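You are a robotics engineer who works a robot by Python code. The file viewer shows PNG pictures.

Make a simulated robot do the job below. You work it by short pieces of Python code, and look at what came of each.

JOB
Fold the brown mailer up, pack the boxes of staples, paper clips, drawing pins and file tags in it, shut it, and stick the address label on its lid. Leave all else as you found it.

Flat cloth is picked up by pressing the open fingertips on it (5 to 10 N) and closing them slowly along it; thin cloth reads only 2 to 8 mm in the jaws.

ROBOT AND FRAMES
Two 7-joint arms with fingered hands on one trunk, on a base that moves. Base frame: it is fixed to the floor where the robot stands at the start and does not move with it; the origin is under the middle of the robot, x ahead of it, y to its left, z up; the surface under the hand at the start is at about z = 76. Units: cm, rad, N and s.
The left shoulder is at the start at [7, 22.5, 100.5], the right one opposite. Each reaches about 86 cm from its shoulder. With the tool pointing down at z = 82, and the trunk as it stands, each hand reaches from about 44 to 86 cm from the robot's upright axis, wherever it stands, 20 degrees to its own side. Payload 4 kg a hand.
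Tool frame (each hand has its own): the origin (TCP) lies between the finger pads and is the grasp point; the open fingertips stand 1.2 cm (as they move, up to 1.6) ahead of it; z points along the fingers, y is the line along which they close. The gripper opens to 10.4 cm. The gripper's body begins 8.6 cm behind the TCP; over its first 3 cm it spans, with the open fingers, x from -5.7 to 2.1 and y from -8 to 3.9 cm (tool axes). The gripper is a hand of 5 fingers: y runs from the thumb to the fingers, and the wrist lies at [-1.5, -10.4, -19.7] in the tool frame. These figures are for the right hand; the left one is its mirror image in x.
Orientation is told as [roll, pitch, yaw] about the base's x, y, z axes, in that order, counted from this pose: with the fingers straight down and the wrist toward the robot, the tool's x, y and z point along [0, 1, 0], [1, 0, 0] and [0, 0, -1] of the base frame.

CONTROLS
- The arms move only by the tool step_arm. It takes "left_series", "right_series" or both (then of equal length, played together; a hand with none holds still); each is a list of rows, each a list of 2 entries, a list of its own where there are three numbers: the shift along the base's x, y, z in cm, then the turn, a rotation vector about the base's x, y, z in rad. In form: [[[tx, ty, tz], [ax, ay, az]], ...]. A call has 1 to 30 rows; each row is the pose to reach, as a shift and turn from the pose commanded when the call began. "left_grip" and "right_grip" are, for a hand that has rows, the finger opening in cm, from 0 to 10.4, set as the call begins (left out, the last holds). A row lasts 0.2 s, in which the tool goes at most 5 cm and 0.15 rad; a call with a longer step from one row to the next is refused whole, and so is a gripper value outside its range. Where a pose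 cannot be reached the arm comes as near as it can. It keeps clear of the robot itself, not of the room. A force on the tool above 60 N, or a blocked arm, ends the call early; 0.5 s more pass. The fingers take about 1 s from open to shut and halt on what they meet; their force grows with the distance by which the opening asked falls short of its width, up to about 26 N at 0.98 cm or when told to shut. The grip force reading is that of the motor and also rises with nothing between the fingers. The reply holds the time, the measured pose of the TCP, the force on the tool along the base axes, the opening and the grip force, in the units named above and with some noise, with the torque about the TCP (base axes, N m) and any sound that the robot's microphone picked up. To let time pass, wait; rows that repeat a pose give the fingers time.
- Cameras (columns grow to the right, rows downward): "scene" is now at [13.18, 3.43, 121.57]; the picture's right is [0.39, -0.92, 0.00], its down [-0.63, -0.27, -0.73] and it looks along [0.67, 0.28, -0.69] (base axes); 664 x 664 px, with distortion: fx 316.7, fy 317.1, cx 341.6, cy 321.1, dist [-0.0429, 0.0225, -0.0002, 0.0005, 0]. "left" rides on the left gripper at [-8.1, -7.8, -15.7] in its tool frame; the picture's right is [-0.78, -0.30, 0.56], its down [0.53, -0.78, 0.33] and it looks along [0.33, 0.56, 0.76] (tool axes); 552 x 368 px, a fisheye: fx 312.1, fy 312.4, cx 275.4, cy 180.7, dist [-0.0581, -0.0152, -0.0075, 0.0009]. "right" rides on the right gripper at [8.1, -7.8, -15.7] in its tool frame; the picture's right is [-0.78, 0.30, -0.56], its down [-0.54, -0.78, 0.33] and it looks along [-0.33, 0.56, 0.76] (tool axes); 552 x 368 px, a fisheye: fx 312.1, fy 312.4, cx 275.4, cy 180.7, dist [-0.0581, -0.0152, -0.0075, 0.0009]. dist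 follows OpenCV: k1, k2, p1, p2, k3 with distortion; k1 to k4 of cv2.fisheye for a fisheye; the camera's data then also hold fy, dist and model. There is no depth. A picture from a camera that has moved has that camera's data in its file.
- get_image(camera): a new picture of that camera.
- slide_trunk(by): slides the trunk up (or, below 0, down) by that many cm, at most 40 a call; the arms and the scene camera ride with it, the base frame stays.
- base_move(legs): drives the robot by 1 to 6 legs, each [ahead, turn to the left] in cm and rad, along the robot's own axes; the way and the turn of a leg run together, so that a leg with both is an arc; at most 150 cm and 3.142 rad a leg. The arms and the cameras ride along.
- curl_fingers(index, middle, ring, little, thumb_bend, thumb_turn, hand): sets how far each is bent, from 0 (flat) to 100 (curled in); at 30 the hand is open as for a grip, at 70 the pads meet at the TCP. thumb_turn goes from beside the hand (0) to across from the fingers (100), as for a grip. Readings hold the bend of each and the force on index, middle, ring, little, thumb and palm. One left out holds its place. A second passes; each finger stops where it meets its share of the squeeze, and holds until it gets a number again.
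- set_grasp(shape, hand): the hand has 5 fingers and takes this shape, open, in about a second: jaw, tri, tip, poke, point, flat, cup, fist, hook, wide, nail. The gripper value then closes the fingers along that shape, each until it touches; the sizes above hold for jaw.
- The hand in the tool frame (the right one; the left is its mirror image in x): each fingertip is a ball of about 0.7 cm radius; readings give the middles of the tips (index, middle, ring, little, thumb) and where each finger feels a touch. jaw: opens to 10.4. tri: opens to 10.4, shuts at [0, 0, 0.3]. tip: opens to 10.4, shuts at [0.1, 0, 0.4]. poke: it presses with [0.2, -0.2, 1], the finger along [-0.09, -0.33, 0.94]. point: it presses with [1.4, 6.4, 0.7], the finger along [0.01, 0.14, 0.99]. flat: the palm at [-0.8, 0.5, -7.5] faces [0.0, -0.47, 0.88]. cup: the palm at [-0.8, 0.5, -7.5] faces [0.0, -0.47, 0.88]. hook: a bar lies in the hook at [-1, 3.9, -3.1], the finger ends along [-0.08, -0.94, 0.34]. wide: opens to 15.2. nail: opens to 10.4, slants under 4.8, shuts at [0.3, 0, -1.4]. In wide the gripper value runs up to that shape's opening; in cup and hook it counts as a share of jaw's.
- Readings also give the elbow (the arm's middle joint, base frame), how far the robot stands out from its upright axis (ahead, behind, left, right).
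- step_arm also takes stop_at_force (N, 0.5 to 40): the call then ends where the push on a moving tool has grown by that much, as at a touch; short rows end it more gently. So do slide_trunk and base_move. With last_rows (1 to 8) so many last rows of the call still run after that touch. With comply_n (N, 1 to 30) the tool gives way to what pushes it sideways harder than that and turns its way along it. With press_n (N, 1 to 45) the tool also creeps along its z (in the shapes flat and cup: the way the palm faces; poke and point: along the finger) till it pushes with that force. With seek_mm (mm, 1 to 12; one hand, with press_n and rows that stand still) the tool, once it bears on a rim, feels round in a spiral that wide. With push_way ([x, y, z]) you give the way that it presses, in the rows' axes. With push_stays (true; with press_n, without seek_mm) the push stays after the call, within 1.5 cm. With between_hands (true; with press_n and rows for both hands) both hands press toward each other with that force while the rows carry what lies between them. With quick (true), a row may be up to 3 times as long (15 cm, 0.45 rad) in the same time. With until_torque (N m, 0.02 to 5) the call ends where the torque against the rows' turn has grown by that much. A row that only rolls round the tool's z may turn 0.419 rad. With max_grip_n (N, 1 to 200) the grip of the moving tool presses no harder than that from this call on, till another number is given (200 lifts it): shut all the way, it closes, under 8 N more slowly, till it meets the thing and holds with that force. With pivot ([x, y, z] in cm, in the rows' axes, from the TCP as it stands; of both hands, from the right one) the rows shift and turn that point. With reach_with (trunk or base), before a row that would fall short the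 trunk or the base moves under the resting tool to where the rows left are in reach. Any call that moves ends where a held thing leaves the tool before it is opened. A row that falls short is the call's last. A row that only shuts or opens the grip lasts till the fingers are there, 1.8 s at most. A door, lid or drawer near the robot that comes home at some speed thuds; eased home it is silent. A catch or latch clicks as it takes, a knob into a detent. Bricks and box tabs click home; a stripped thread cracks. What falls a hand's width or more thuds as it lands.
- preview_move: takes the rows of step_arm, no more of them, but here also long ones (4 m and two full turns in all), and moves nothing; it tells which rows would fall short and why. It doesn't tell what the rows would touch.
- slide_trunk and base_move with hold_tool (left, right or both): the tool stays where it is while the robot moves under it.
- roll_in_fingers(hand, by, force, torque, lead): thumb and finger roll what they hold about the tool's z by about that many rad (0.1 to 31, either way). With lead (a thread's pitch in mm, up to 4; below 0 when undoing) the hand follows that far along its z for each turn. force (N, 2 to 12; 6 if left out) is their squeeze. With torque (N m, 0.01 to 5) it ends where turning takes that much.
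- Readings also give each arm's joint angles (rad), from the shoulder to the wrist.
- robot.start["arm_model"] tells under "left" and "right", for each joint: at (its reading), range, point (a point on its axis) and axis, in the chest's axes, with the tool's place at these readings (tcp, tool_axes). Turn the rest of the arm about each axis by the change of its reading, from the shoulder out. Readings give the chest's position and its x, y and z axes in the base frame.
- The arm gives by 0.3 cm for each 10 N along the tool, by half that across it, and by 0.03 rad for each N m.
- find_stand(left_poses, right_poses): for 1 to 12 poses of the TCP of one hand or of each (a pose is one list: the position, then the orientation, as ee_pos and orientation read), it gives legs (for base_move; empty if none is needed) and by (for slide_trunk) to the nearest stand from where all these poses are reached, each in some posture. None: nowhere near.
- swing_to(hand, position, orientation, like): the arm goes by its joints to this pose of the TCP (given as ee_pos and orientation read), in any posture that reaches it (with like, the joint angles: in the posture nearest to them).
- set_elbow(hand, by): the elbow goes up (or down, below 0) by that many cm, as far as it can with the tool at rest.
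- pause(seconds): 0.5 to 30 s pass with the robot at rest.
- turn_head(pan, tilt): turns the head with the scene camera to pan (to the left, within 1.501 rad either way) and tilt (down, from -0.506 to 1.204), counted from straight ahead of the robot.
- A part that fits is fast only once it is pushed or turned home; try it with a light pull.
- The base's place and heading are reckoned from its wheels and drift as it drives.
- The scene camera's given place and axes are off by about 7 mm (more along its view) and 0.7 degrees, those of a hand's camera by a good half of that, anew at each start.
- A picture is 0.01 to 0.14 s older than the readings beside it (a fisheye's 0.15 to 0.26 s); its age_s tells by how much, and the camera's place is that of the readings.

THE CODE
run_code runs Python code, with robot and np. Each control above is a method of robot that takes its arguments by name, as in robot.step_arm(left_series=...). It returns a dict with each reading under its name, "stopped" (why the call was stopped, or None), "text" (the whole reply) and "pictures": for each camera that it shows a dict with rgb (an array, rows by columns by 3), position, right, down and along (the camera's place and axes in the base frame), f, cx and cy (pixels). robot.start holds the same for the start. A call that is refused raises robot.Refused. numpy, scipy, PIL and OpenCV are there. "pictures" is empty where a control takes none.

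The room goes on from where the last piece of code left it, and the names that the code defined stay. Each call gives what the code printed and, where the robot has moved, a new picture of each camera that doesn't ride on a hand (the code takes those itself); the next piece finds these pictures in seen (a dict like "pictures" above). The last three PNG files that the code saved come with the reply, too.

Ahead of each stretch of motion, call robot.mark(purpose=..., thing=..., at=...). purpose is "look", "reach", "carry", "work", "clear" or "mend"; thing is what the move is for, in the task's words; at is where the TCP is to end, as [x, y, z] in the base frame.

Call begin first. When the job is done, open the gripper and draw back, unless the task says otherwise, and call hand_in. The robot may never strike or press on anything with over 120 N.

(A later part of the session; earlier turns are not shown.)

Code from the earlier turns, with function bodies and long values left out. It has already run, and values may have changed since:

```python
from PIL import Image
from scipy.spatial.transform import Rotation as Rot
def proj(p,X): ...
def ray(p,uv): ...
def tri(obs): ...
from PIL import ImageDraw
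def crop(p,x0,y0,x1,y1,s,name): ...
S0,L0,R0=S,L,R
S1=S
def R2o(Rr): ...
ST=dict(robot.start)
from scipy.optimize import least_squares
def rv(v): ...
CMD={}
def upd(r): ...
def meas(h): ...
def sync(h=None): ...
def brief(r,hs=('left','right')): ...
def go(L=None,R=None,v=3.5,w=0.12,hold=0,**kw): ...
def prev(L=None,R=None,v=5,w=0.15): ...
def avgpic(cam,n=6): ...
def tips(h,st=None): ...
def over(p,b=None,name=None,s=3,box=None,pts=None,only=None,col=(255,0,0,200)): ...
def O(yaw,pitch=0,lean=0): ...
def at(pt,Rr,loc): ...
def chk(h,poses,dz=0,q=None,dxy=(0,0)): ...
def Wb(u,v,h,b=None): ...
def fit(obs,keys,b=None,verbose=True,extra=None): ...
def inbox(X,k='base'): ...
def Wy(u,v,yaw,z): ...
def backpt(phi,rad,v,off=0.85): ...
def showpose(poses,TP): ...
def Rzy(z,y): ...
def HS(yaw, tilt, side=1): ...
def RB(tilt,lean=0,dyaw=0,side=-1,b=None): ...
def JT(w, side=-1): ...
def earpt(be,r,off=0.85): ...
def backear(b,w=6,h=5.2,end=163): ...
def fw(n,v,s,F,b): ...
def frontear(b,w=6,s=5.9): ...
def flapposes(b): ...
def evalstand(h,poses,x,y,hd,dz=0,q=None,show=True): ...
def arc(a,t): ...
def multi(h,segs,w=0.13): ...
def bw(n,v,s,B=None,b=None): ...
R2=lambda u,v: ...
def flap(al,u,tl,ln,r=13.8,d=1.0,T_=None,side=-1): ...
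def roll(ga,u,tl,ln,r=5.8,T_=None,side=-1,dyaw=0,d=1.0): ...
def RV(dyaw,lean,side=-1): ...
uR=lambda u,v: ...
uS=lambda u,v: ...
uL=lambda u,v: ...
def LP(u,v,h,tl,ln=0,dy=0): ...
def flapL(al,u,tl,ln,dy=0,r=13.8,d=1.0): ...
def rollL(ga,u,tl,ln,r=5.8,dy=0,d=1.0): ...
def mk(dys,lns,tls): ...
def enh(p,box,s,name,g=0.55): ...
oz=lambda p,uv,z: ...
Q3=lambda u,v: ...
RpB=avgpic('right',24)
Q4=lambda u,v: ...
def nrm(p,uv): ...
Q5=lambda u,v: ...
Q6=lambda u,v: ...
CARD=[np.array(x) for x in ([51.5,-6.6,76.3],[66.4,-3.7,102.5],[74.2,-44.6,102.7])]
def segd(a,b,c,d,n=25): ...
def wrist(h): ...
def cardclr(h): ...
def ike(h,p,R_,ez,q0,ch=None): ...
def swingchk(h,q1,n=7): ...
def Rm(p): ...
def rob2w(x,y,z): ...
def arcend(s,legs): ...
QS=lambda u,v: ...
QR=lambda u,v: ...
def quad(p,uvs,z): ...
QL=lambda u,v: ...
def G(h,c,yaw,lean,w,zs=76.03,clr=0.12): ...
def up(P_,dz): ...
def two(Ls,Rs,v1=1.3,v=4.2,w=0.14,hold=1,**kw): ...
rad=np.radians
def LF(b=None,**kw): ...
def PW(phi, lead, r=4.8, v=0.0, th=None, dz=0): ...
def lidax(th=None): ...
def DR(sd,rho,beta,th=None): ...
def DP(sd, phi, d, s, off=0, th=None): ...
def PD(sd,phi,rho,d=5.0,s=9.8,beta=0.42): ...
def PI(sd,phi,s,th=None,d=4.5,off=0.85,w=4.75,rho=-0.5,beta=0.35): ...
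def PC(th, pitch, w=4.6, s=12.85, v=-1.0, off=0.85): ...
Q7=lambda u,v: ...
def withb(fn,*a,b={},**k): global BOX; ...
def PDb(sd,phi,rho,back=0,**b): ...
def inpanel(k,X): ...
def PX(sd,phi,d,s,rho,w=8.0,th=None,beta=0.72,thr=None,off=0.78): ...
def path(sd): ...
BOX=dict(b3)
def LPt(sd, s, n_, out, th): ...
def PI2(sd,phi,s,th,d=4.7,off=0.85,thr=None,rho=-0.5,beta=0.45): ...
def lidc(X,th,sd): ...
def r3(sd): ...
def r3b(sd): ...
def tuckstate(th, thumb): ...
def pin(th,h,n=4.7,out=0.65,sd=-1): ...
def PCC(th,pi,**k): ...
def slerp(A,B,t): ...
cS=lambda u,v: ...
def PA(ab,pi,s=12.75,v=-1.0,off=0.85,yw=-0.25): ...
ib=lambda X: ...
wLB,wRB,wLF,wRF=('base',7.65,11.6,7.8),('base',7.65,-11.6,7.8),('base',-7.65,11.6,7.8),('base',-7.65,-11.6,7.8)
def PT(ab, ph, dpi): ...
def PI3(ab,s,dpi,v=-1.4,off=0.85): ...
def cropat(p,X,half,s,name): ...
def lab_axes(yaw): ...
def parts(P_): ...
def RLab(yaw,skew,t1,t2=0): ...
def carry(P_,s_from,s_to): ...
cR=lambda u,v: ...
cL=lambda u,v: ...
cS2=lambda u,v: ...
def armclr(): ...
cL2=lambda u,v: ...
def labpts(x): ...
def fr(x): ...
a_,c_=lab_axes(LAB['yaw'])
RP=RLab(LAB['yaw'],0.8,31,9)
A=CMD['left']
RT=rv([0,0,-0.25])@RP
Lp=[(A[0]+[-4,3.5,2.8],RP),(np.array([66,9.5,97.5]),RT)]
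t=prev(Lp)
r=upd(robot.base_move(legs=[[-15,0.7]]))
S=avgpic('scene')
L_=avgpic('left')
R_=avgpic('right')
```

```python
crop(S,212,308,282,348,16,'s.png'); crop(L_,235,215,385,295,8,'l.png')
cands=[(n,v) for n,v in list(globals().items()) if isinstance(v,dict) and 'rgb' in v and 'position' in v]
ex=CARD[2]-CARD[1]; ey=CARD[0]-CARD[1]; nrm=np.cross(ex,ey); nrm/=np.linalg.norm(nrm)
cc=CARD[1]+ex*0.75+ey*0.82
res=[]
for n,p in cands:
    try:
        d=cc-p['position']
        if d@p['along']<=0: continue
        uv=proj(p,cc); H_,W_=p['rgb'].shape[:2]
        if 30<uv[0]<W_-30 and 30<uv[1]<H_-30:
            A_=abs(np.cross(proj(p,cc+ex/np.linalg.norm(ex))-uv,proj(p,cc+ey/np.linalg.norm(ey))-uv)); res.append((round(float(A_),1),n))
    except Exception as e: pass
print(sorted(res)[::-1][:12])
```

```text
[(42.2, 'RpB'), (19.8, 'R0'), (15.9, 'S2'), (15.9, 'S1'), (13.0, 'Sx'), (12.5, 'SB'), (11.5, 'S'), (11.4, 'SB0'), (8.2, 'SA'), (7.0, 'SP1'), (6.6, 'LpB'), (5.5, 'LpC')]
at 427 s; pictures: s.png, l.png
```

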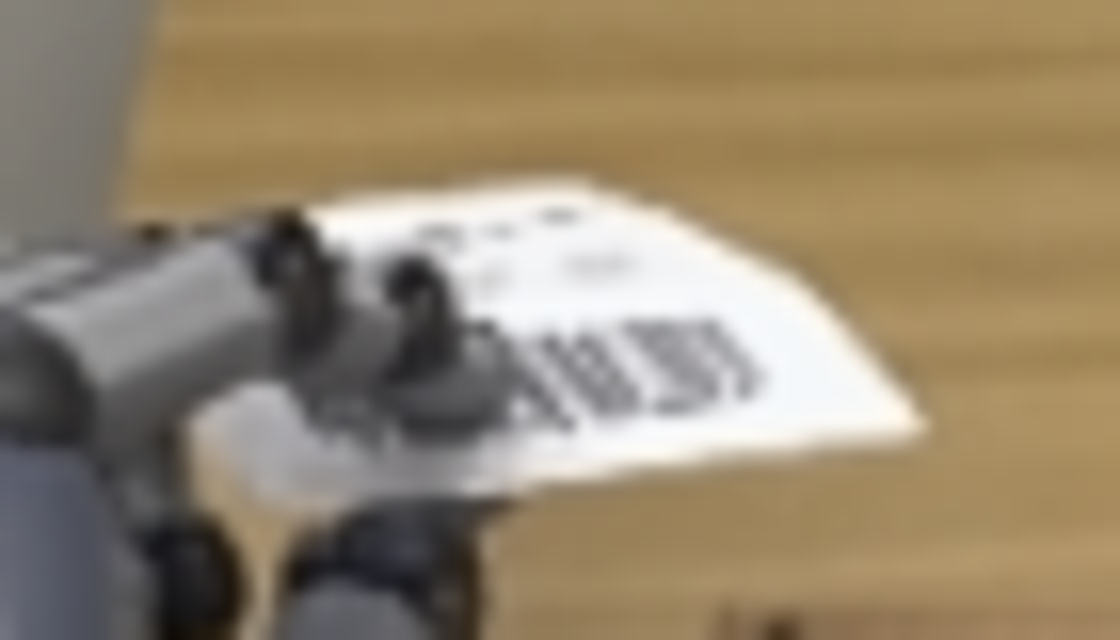

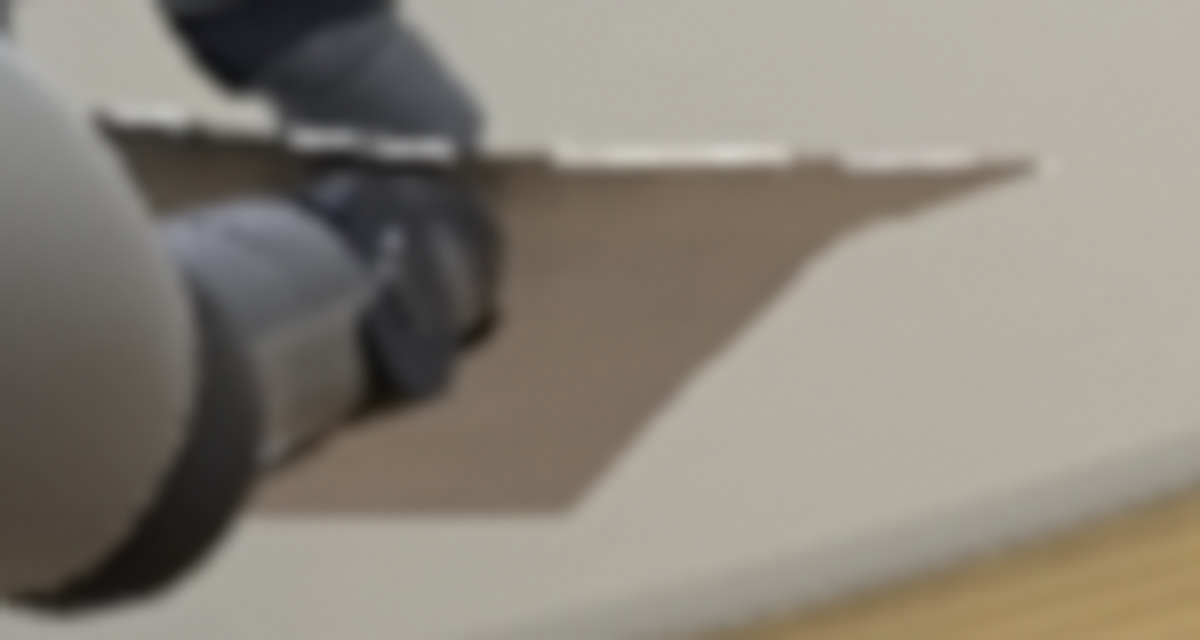

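```python
import cv2
def rect(p,a0,a1,b0,b1,N=900):
    Wd=np.linalg.norm(ex)*(a1-a0); Hd=np.linalg.norm(ey)*(b1-b0); M_=int(N*Hd/Wd)
    A_,B_=np.meshgrid(np.linspace(a0,a1,N),np.linspace(b0,b1,M_)); X=CARD[1]+A_.reshape(-1,1)*ex+B_.reshape(-1,1)*ey
    uv=proj(p,X).astype(np.float32); return cv2.remap(p['rgb'],uv[:,0].reshape(M_,N),uv[:,1].reshape(M_,N),cv2.INTER_CUBIC)
Image.fromarray(np.vstack([rect(RpB,0,1,0.6,1.02,1200),rect(S1,0,1,0.6,1.02,1200),rect(R0,0,1,0.6,1.02,1200)])).save('c.png')
cL=lambda u,v:np.array([235+u/8-.5,215+v/8-.5]); cS2=lambda u,v:np.array([212+u/16-.5,308+v/16-.5])
pL,RL=meas('left')
Q_={'FR':[(S,cS2(935,432)),(L_,cL(1062,163))],'kR':[(S,cS2(795,272)),(L_,cL(850,235))],'BR':[(S,cS2(580,178)),(L_,cL(570,518)),(R_,np.array([570/2-.5,121/2-.5]))],'FL':[(S,cS2(262,505)),(L_,cL(92,115))]}
for k,o in Q_.items():
    X,e_=tri(o); print(k,X.round(2),'tool',((X-pL)@RL).round(2),np.round(e_,2))
```

```text
FR [57.4  45.64 95.56] tool [-4.22 -1.76  3.14] [0.09 0.09]
kR [60.9  47.54 94.71] tool [-1.46 -0.41  5.82] [0.14 0.14]
BR [65.48 51.48 91.53] tool [ 4.08 -0.19  9.82] [0.42 0.32 0.31]
FL [54.56 52.21 98.42] tool [ 0.57  0.03 -2.63] [0.06 0.06]
at 427 s; pictures: c.png
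```

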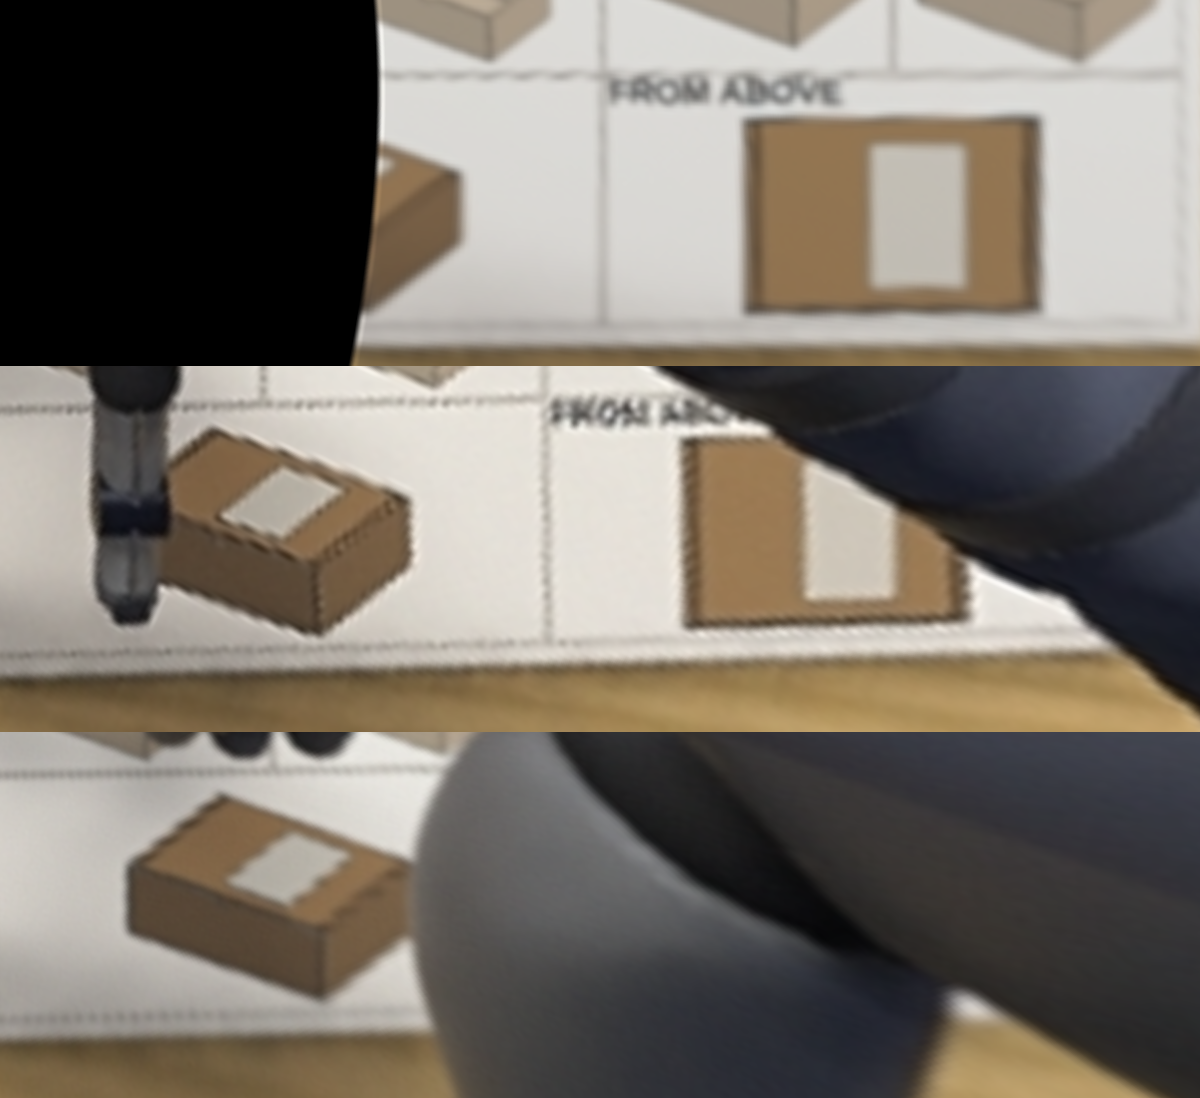

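```python
crop(S,230,320,390,450,7,'s.png')
TH={}
for k,o in {'IP':[(S,np.array([185+258/5-.5,240+517/5-.5])),(L_,np.array([570/2,503/2]))],'MCP':[(S,np.array([185+222/5-.5,240+595/5-.5])),(L_,np.array([505/2,532/2]))],'MC':[(S,np.array([185+170/5-.5,240+660/5-.5])),(L_,np.array([400/2,490/2]))]}.items():
    X,e_=tri(o); TH[k]=(X-pL)@RL; print(k,TH[k].round(2),np.round(e_,2))
# label as three strips, fitted in the tool frame
def labmodel(x):
    R_=rv(x[3:6]); C=np.array(x[:3]); P={}; o=C.copy(); ang=0
    for i in range(4):
        tw=x[8]*i/3; cdir=R_@np.array([0,np.cos(tw),np.sin(tw)]); P['L%d'%i]=o+cdir*3.8; P['R%d'%i]=o-cdir*3.8
        if i<3:
            if i>0: ang+=x[5+i]
            o=o+R_@np.array([np.cos(ang),0,-np.sin(ang)])*3.9
    return P
def labfit(obs,lines,x0):
    def f(x):
        P=labmodel(x); o=[proj(p,Pp[0]+Pp[1]@P[k])-uv for p,Pp,k,uv in obs]
        for p,Pp,k1,k2,uv in lines:
            d=ray(p,uv)[0]; n=np.cross(Pp[0]+Pp[1]@P[k1]-p['position'],Pp[0]+Pp[1]@P[k2]-p['position']); o.append([312*d@n/np.linalg.norm(n)])
        o.append([x[8]*3,(x[7]-0.05)*3]); return np.concatenate(o)
    s=least_squares(f,x0,loss='soft_l1'); print(s.x.round(2),s.fun.round(1)); return s.x
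Pp=(pL,RL)
ob=[(S,Pp,'R0',cS2(935,432)),(L_,Pp,'R0',cL(1062,163)),(S,Pp,'R1',cS2(795,272)),(L_,Pp,'R1',cL(850,235)),(S,Pp,'R3',cS2(580,178)),(L_,Pp,'R3',cL(570,518)),(S,Pp,'L0',cS2(262,505)),(L_,Pp,'L0',cL(92,115))]
ln=[(S,Pp,'L3','R3',cS2(310,207)),(L_,Pp,'L3','R3',cL(260,516))]
cv_=np.array([4.79,1.79,-5.77]); cv_/=np.linalg.norm(cv_); av=np.array([2.76,1.35,2.68]); av-=cv_*(av@cv_); av/=np.linalg.norm(av)
x0=np.r_[-1.8,-0.85,0.25,Rot.from_matrix(np.c_[av,cv_,np.cross(av,cv_)]).as_rotvec(),0.3,0.05,0]
XL=labfit(ob,ln,x0); PLm=labmodel(XL); print({k:v.round(1).tolist() for k,v in PLm.items()})
over(R_,name='r.png',s=5,box=(200,0,340,100),only=[],pts=[pL+RL@v for v in PLm.values()])
```

```text
IP [ 0.06 -1.39 -0.79] [0.34 0.34]
MCP [ 0.02 -2.82 -4.2 ] [0.14 0.14]
MC [-0.91 -3.06 -8.56] [0.18 0.18]
[-1.82 -0.87  0.21 -1.37 -0.87 -0.25  0.3   0.02 -0.01] [ 0.1  0.3 -2.1 -0.   0.9  0.8 -1.3 -0.1  0.   1.2  0.5 -0.4 -0.2  0.2
  1.5 -0.1 -0.8  0.3 -0.  -0.1]
{'L0': [0.5, 0.0, -2.6], 'R0': [-4.2, -1.8, 3.1], 'L1': [3.2, 1.3, -0.0], 'R1': [-1.6, -0.5, 5.6], 'L2': [6.2, 1.4, 2.5], 'R2': [1.4, -0.3, 8.2], 'L3': [9.2, 1.4, 5.0], 'R3': [4.4, -0.3, 10.7]}
at 427 s; pictures: s.png, r.png
```

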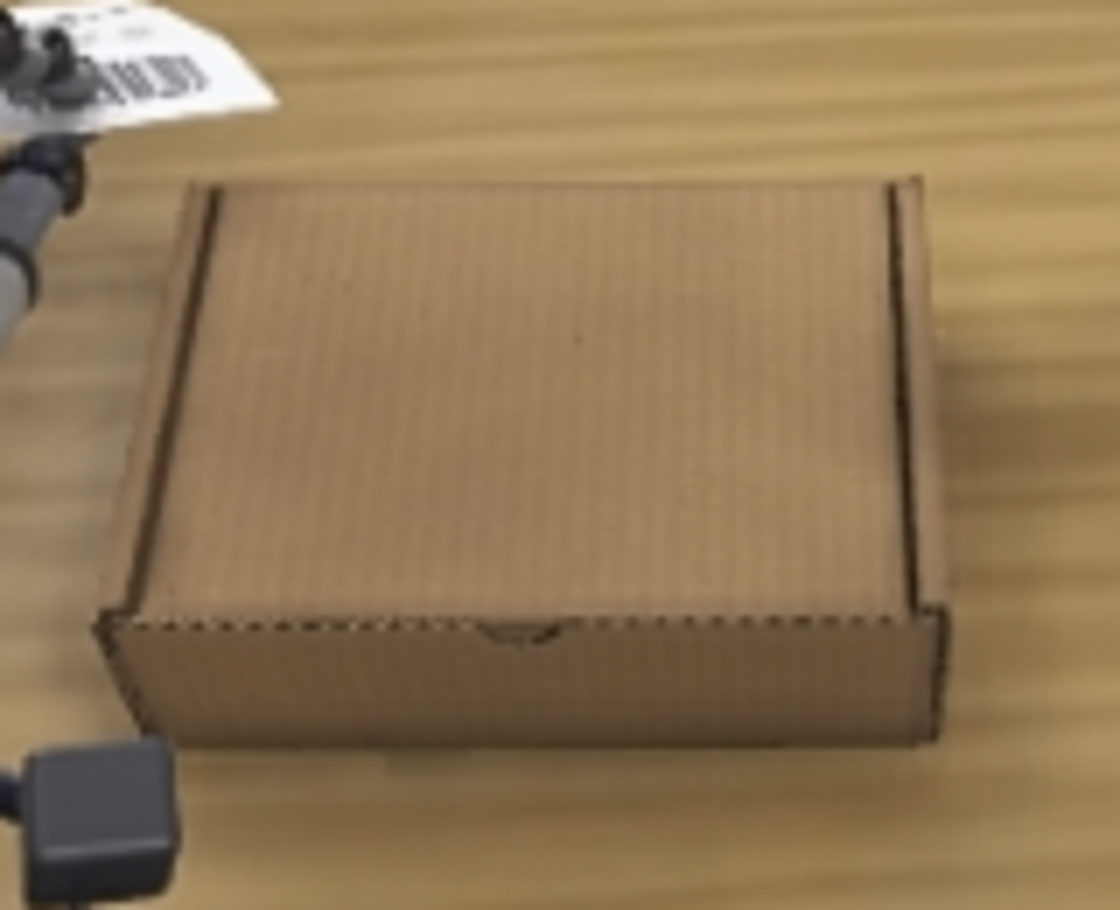

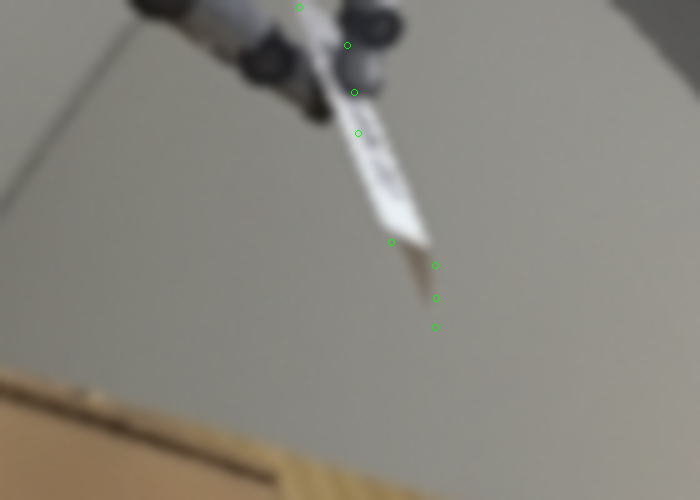

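```python
obs=[(S,wLB,cS(191,181)),(S,wRB,cS(921,177)),(S,wLF,cS(98,614)),(S,wRF,cS(948,607)),(S,'fl',cS(150,743)),(S,'fr',cS(937,741)),(S,('F',7.7,11.2),cS(935,620)),(S,('F',7.7,-11.2),cS(110,628)),
(R_,wRF,np.array([382/2-.5,415/2-.5])),(R_,'fr',np.array([326/2-.5,474/2-.5])),(R_,wRB,np.array([592/2-.5,436/2-.5])),(R_,wLB,np.array([510/2-.5,188/2-.5])),(R_,wLF,np.array([349/2-.5,131/2-.5]))]
b=fit(obs,['x','y','yaw','F'],dict(BOX,F=90,B=91.5,lid=90.2)); BOX.update(b)
Rlab=rv(XL[3:6]); C0=np.array(XL[:3]); pinch=np.array([-0.1,-0.1,0.22]); pl=(pinch-C0)@Rlab; print('pinch on label',pl.round(2))
def HL(u,h,al,v=-2.0,dyaw=0,roll=0):   # pinch at (u,h over lid), near strip sloping by al
    Rd=rv([0,0,BOX['yaw']+dyaw])@rv([0,rad(al),0])@rv([rad(roll),0,0]); Rh=Rd@Rlab.T
    return at(Wb(u,v+pl[1],7.5+h),Rh,pinch)
def rep(P_):
    p,Rr=P_; f_=lambda x:(inbox(p+Rr@np.array(x))[0]-[0,0,7.6]).round(1).tolist()
    print(R2o(Rr).round(2),'IP',f_(TH['IP']),'MCP',f_(TH['MCP']),'MC',f_(TH['MC']),'ringk',f_([2.6,0,-4]),'little',f_([4.2,0,-5]),'wr',(p+Rr@[1.5,-10.4,-19.7]).round(0),'cam',f_([-8.1,-7.8,-15.7]),'far',f_(PLm['L3']),f_(PLm['R3']))
for al in (15,25,35,45): rep(HL(-3.2,4,al))
```

```text
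{'x': 56.051, 'y': 40.027, 'yaw': -0.096, 'F': 90.185} res [0.7 0.4 1.3 1.3 1.8 1.3 0.1 0.2 0.3 0.5 2.9 1.5 1. ]
pinch on label [1.42 1.25 0.02]
[-1.21 -0.93  0.31] IP [-4.5, -0.2, 3.1] MCP [-7.4, 2.0, 2.7] MC [-10.8, 4.6, 4.0] ringk [-4.3, 4.1, 3.5] little [-4.1, 5.8, 2.8] wr [37. 55. 83.] cam [-21.8, 4.4, 5.7] far [5.7, 1.8, -1.0] [5.8, -5.8, -0.9]
[-1.11 -0.77  0.24] IP [-4.6, -0.2, 3.3] MCP [-7.6, 2.0, 3.4] MC [-10.7, 4.6, 5.3] ringk [-4.4, 4.1, 3.7] little [-4.3, 5.8, 3.0] wr [36. 55. 86.] cam [-21.3, 4.4, 8.9] far [4.7, 1.8, -2.4] [4.8, -5.8, -2.3]
[-1.04 -0.6   0.19] IP [-4.7, -0.2, 3.6] MCP [-7.6, 2.0, 4.2] MC [-10.4, 4.6, 6.6] ringk [-4.4, 4.1, 3.9] little [-4.4, 5.8, 3.2] wr [36. 55. 89.] cam [-20.2, 4.4, 11.9] far [3.5, 1.8, -3.7] [3.6, -5.8, -3.6]
[-0.99 -0.43  0.16] IP [-4.8, -0.2, 3.8] MCP [-7.5, 2.0, 5.0] MC [-9.8, 4.6, 7.8] ringk [-4.4, 4.1, 4.1] little [-4.6, 5.8, 3.4] wr [37. 55. 92.] cam [-18.5, 4.4, 14.8] far [2.0, 1.8, -4.8] [2.1, -5.8, -4.7]
at 427 s; pictures: none, as the robot has not moved
```

```python
WR=6.0
def PR(u,v,h,yaw,pitch=-0.14,lean=0.08,loc=None):   # right hand, fingertips on the lid
    Rr=O(BOX['yaw']+yaw,pitch,lean); lidh=7.6+0.03*u
    return at(Wb(u,v,lidh+0.62+h),Rr,JT(WR,-1)[1] if loc is None else loc)
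for yw in (1.25,0.45):
    P_=PR(4.2,-2,0,yw); print(inbox(JT(WR,-1)@P_[1].T+P_[0]).round(1).tolist(),inbox(P_[0]+P_[1]@[8.1,-7.8,-15.7]))
H1=HL(-3.2,6.6,15); A=CMD['left']
Lp=[(H1[0]+[1,3,3.5],slerp(A[1],H1[1],0.7)),H1]
RH=PR(4.2,-6.5,5.0,1.25); A=CMD['right']; Rp=[(A[0]*0.4+RH[0]*0.6+[0,0,1.5],slerp(A[1],RH[1],0.6)),RH]
t=prev(Lp,Rp); assert 'short' not in t
t=prev(Lp+[HL(-3.78,3.85,21),HL(-3.92,2.7,22)]); chk('left',Lp+[HL(-3.92,2.7,22)])
t=prev(R=Rp+[PR(4.2,-2,0,1.25),PR(-4.5,-2,0,1.25),PR(5,0,1,0.45),PR(-5.5,0,0,0.45),PR(5,-4,1,0.45),PR(-5.5,-4,0,0.45)])
```

```text
[[2.5, -1.4, 8.5], [4.2, -2.0, 8.4], [5.7, -2.4, 8.6], [7.4, -2.7, 10.1], [0.8, -8.5, 9.5]] [[-6.17 -8.04 26.65]]
[[3.4, -0.4, 8.5], [4.2, -2.0, 8.4], [5.0, -3.4, 8.6], [5.9, -4.8, 10.1], [-2.8, -4.1, 9.5]] [[-7.35  1.23 26.65]]
every row is in reach
left fingertips at the last pose, as now bent (base frame): [[52.8, 39.7, 90.8], [49.8, 45.0, 91.1], [50.4, 46.5, 90.1], [50.8, 47.6, 89.5], [52.5, 39.6, 89.9]]
right fingertips at the last pose, as now bent (base frame): [[57.8, 33.5, 89.9], [59.3, 32.7, 89.8], [60.9, 32.2, 90.0], [62.5, 31.8, 91.0], [55.8, 27.5, 90.8]]
every row is in reach
left fingertips at the last pose, as now bent (base frame): [[52.1, 39.8, 86.9], [49.2, 45.1, 87.6], [49.6, 46.6, 86.6], [50.0, 47.7, 85.9], [51.7, 39.7, 86.1]]
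l [53.8 42.8 94. ] err 0.0 0.00 q [ 0.45  0.82 -1.25  2.06 -1.4  -0.8   2.57] margin 0.43 elb [23. 83. 97.] wr [36. 56. 91.]
l [52.8 39.8 90.5] err 0.0 0.00 q [ 0.66  0.75 -1.58  1.87 -1.6  -0.96  2.95] margin 0.05 elb [28. 82. 98.] wr [37. 55. 85.]
l [52.1 39.9 86.6] err 0.0 0.00 q [ 0.55  0.74 -1.5   1.84 -1.58 -0.87  2.97] margin 0.04 elb [26. 81. 96.] wr [36. 55. 84.]
every row is in reach
right fingertips at the last pose, as now bent (base frame): [[49.2, 38.1, 84.6], [49.6, 36.5, 84.5], [50.3, 35.0, 84.7], [51.2, 33.5, 85.8], [43.4, 35.3, 85.5]]
at 427 s; pictures: scene
```

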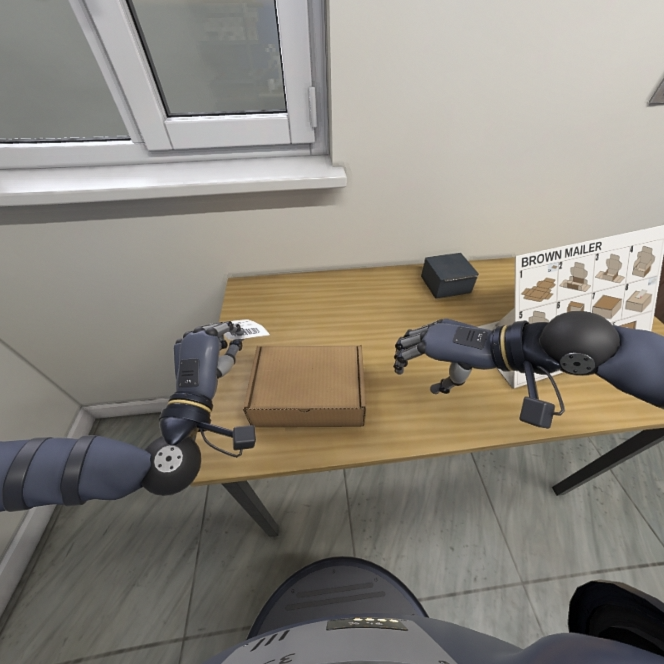

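```python
robot.mark(purpose='carry',thing='address label',at=HL(-3.92,2.7,22)[0].round(1).tolist())
r=go(Lp,Rp,v=2.6,w=0.11,rg=WR,hold=1); print(ST['left_elbow'],wrist('left'),ST['left_fingertips'])
S=avgpic('scene'); L_=avgpic('left'); R_=avgpic('right')
pL,RL=meas('left')
TG=[Wb(u,v,7.5+0.03*u) for u in(5.75,-5.95) for v in(1.8,-5.8)]
pts=[pL+RL@v for v in PLm.values()]
def ov2(p,name,s,box,pts):
    im=over(p,name=None,s=s,box=box,only=['lid'],pts=pts); d=ImageDraw.Draw(im); b0=np.array(box[:2] if box else (0,0))
    for i,j in((0,1),(1,3),(3,2),(2,0)): d.line([tuple(q) for q in (proj(p,np.linspace(TG[i],TG[j],8))-b0+.5)*s],fill=(0,0,255))
    im.save(name)
ov2(S,'s.png',7,(230,320,390,450),pts); ov2(L_,'l.png',2,None,pts); ov2(R_,'r.png',2,None,pts)
```

```text
t=429.4 stopped=None
 l p=[52.46, 39.82, 90.42] o=[-1.207, -0.928, 0.308] F=[-0.2, -0.6, -0.2] T=[0.01, -0.03, -0.01] w=0.46 ff=[8.4, 0.0, 0.0, 0.0, 8.9, 0.0] q=[0.98, 0.7, -1.99, 1.88, -1.43, -1.22, 2.96]
 r p=[57.02, 30.45, 90.76] o=[0.079, 0.147, 1.156] F=[0.6, -0.5, 0.5] T=[0.0, -0.05, 0.03] w=5.91 ff=[0.1, 0.0, 0.0, 0.0, 0.0, 0.0] q=[1.07, 0.58, -1.07, 1.67, 1.34, -1.33, -0.19]
 ! left joints allow a turn about the tool's z of: [4.189, -3.142]
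 ! right joints allow a turn about the tool's z of: [3.316, -2.618]
[33.47, 80.34, 102.28] [36.49869303 54.62227048 85.45719148] [[-0.32, 0.25, 0.13], [0.79, -0.21, -5.92], [2.5, -0.41, -6.55], [3.7, -0.47, -7.08], [0.02, -0.6, 0.17]]
at 429 s; pictures: scene, s.png, l.png, r.png
```

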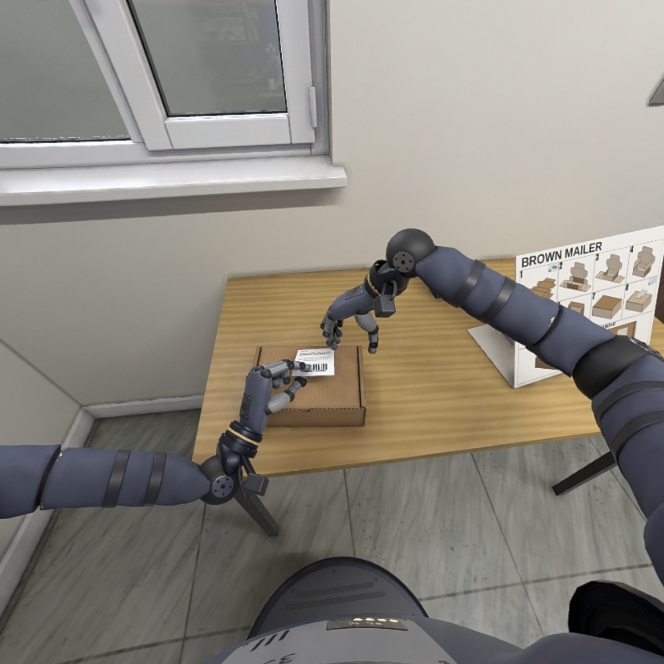

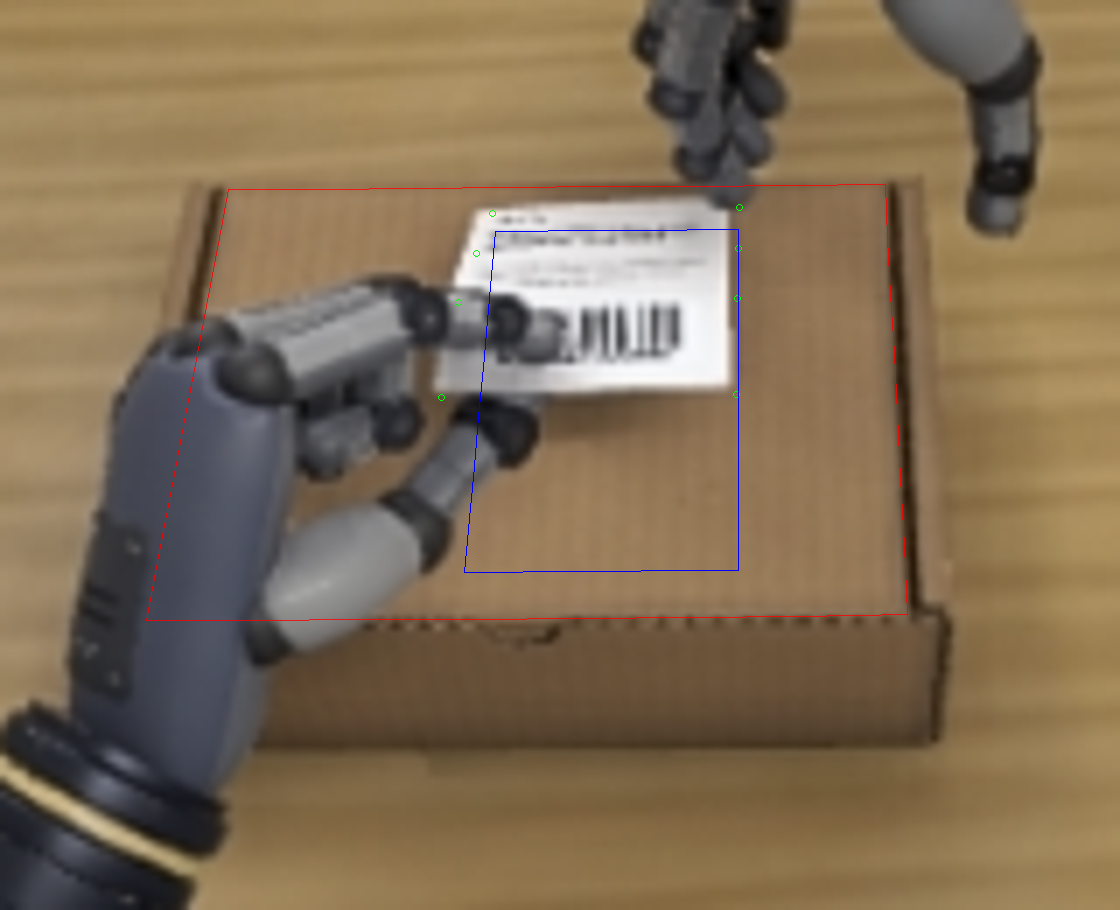

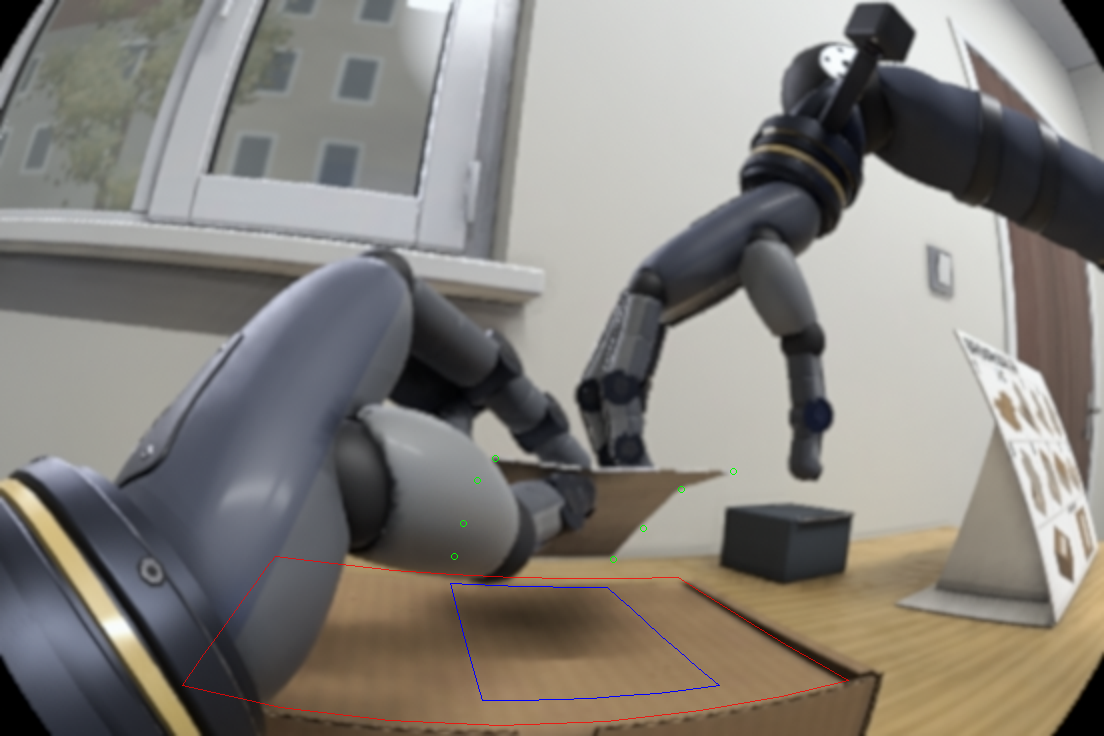

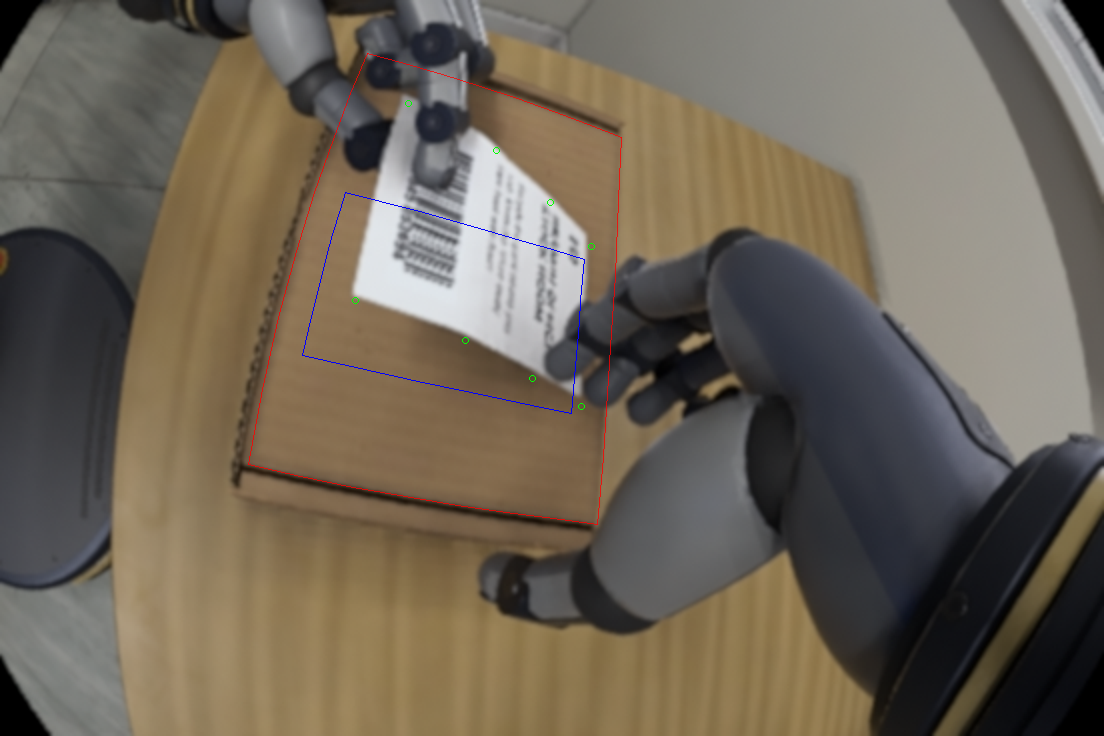

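```python
h2=lambda u,v:np.array([u/2-.5,v/2-.5]); Pp=(pL,RL)
ob=[(S,Pp,'R0',cS(732,388)),(S,Pp,'L0',cS(432,390)),(S,Pp,'L3',cS(478,206)),(R_,Pp,'R0',h2(352,293)),(R_,Pp,'L0',h2(402,95)),(R_,Pp,'L3',h2(587,235)),(R_,Pp,'R3',h2(580,397)),(R_,Pp,'R1',h2(464,331)),(L_,Pp,'R0',h2(728,472)),(L_,Pp,'R3',h2(609,556)),(L_,Pp,'R1',h2(681,488)),(L_,Pp,'L0',h2(494,459))]
ln=[(S,Pp,'L3','R3',cS(700,198)),(L_,Pp,'L3','R3',h2(535,556))]
XL2=labfit(ob,ln,XL); PL2=labmodel(XL2)
for k in('L0','R0','L3','R3'): print(k,inbox(pL+RL@PL2[k])[0],inbox(pL+RL@PLm[k])[0])
Rlab2=rv(XL2[3:6]); print('pinch',((pinch-XL2[:3])@Rlab2).round(2))
obs=[(S,wLB,cS(191,181)),(S,wRB,cS(921,177)),(S,wRF,cS(948,607)),(S,'fr',cS(938,743)),(R_,('base',7.6,-10.55,7.8),h2(597,526)),(R_,wLB,h2(622,122)),(R_,wRF,h2(238,490)),(L_,wRF,h2(881,672))]
b=fit(obs,['x','y','yaw'],BOX); print(BOX['x'],BOX['y'],BOX['yaw'])
```

```text
[-1.84 -0.93 -0.06 -1.38 -0.87 -0.22  0.13  0.37 -0.02] [-0.4  1.5  0.2  2.2  0.   1.6 -0.   0.5  0.2  1.2  0.7  0.4  0.2 -0.4
 -0.3  0.5  1.6 -0.5 -0.3  0.  -2.  -0.4 -1.6 -0.5 -1.6  0.  -0.   1. ]
L0 [-5.18  1.93 14.52] [-4.9   1.75 14.49]
R0 [-5.04 -5.67 14.52] [-4.9  -5.85 14.51]
L3 [5.04 2.12 9.39] [5.38 1.75 9.16]
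R3 [ 5.21 -5.48  9.5 ] [ 5.41 -5.85  9.28]
pinch [1.65 1.04 0.03]
{'x': 56.033, 'y': 40.057, 'yaw': -0.095} res [0.8 0.5 1.5 1.3 1.2 1.  2.  3.9]
56.05147838286549 40.026679338714665 -0.09558686563008176
at 429 s; pictures: none, as the robot has not moved
```

```python
kw_=dict(v=-2.15,dyaw=-0.02)
Lp=[HL(-2.75,5.3,15,**kw_),HL(-3.3,3.9,20,**kw_),HL(-3.5,2.8,22,**kw_)]
t=prev(Lp); assert 'short' not in t
r=go(Lp,v=0.7,w=0.06); print(ST['left_elbow'],wrist('left'),inbox(tips('left')[[0,4]]))
S=avgpic('scene'); L_=avgpic('left'); R_=avgpic('right')
ov2(S,'s.png',7,(230,320,390,450),None); ov2(L_,'l.png',4,(200,190,460,368),None); ov2(R_,'r.png',4,(100,20,360,280),None)
```

```text
every row is in reach
left fingertips at the last pose, as now bent (base frame): [[52.5, 39.6, 87.0], [49.8, 45.0, 87.7], [50.2, 46.5, 86.7], [50.5, 47.5, 86.0], [52.2, 39.5, 86.2]]
t=431.3 stopped=None
 l p=[52.46, 39.64, 86.68] o=[-1.143, -0.817, 0.24] F=[-0.2, 0.2, 0.1] T=[-0.01, -0.02, 0.01] w=0.34 ff=[9.6, 0.0, 0.0, 0.0, 9.3, 0.0] q=[0.87, 0.7, -1.9, 1.82, -1.43, -1.1, 3.02]
 ! left joints allow a turn about the tool's z of: [4.189, -3.142]
[31.55, 80.58, 100.77] [36.31601506 54.78355659 83.75691192] [[-3.35 -0.86 10.85]
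 [-3.73 -1.06  9.79]]
at 431 s; pictures: scene, s.png, l.png, r.png
```

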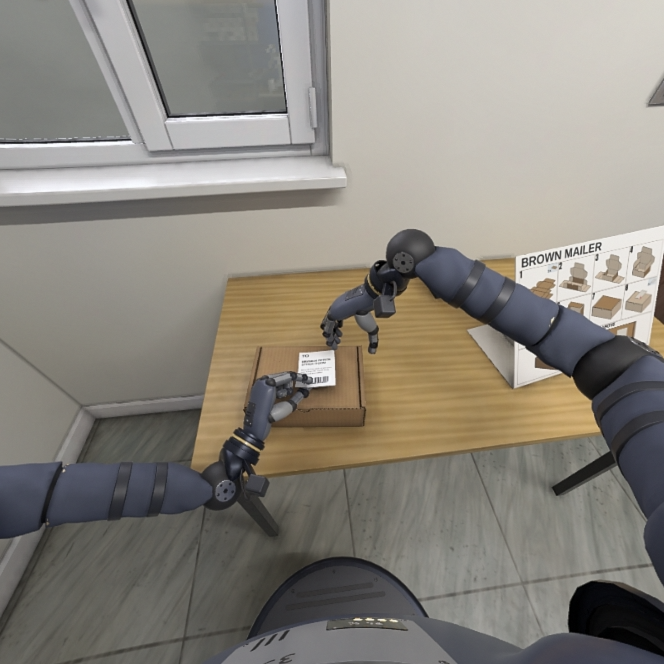

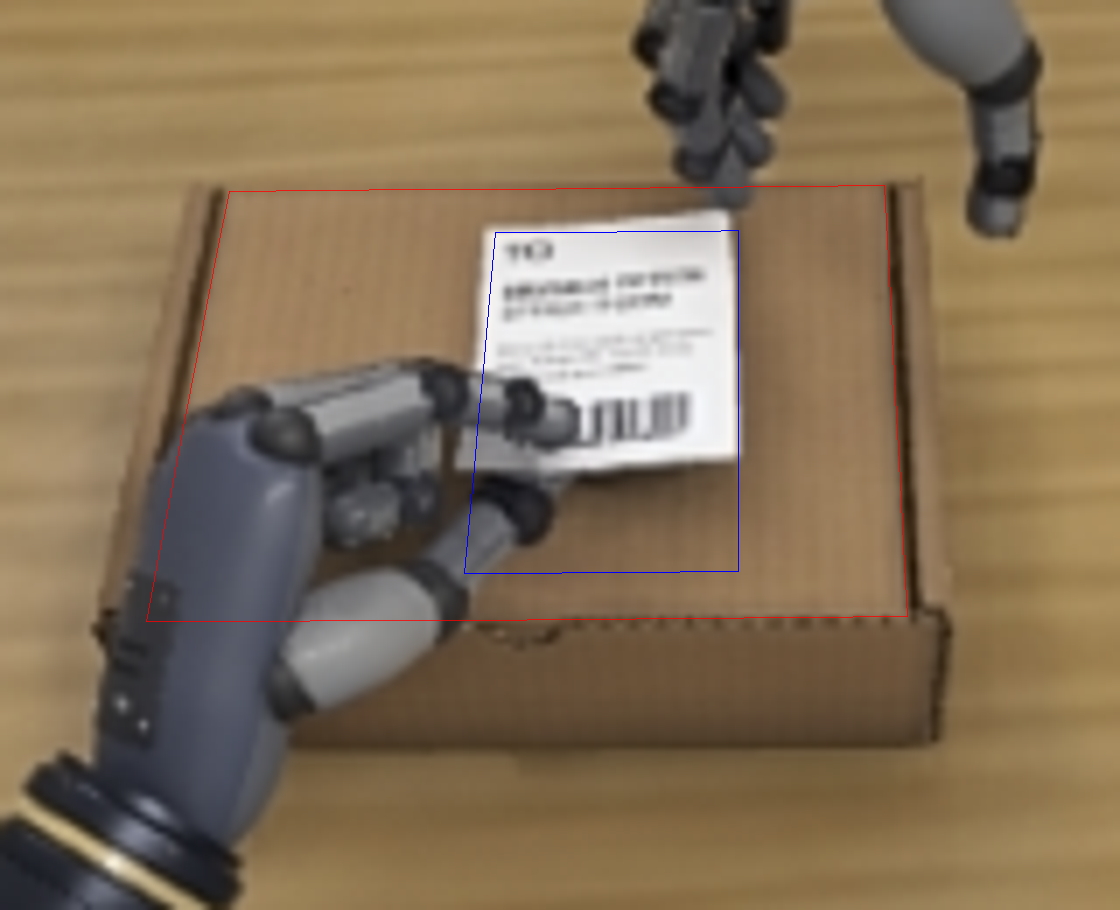

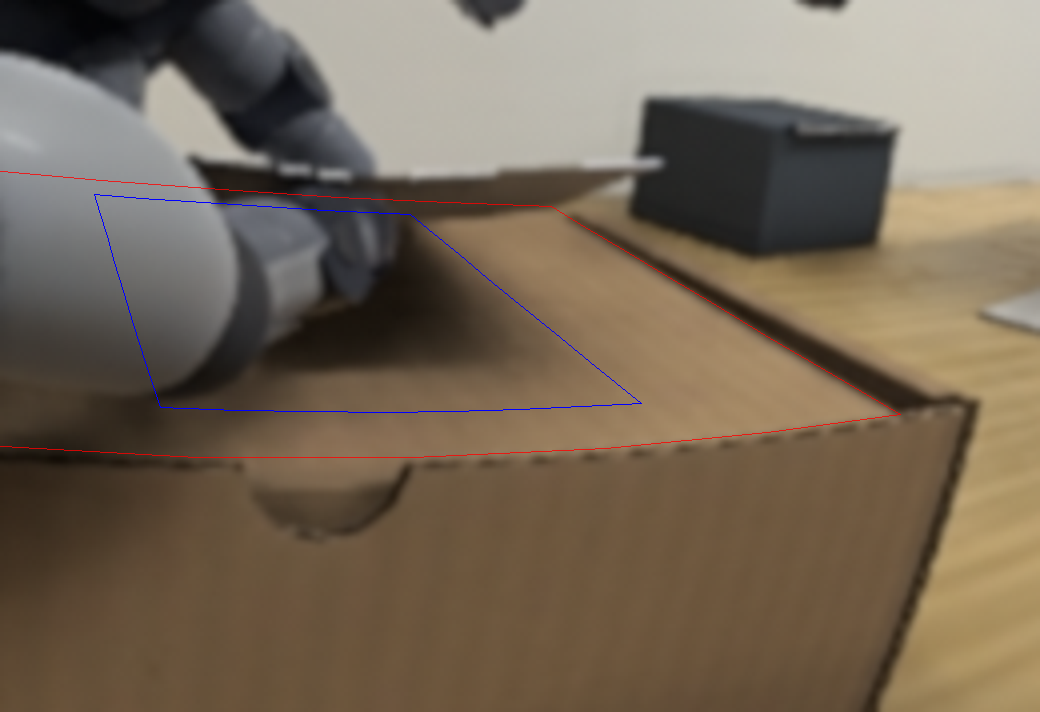

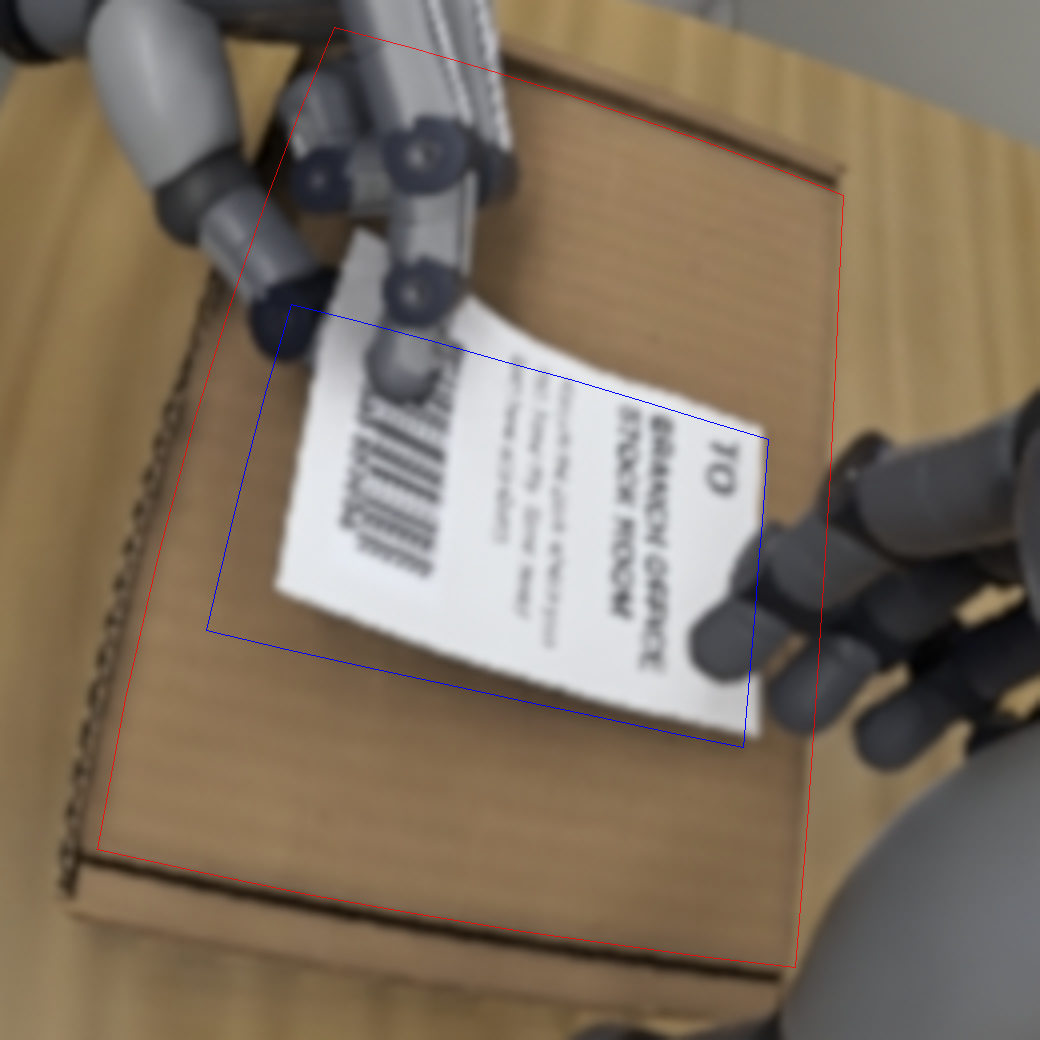

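```python
cR=lambda u,v:np.array([100+u/4-.5,20+v/4-.5]); cL=lambda u,v:np.array([200+u/4-.5,190+v/4-.5])
for k,o in {'L3':[(S,cS(484,226)),(R_,cR(763,428))],'R3':[(S,cS(728,209)),(R_,cR(759,737))],'R0':[(S,cS(742,458)),(R_,cR(274,587)),(L_,cL(665,163))],'L0':[(S,cS(455,469)),(R_,cR(357,228)),(L_,cL(190,155))]}.items():
    X,e_=tri(o); print(k,inbox(X)[0],np.round(e_,2))
crop(L_,270,215,380,265,10,'l.png')
```

```text
L3 [5.62 2.05 8.03] [0.18 0.18]
R3 [ 5.88 -5.58  8.5 ] [0.16 0.16]
R0 [-4.95 -5.96 11.3 ] [0.18 0.12 0.15]
L0 [-5.09  1.68 11.05] [0.21 0.13 0.17]
at 431 s; pictures: l.png
```

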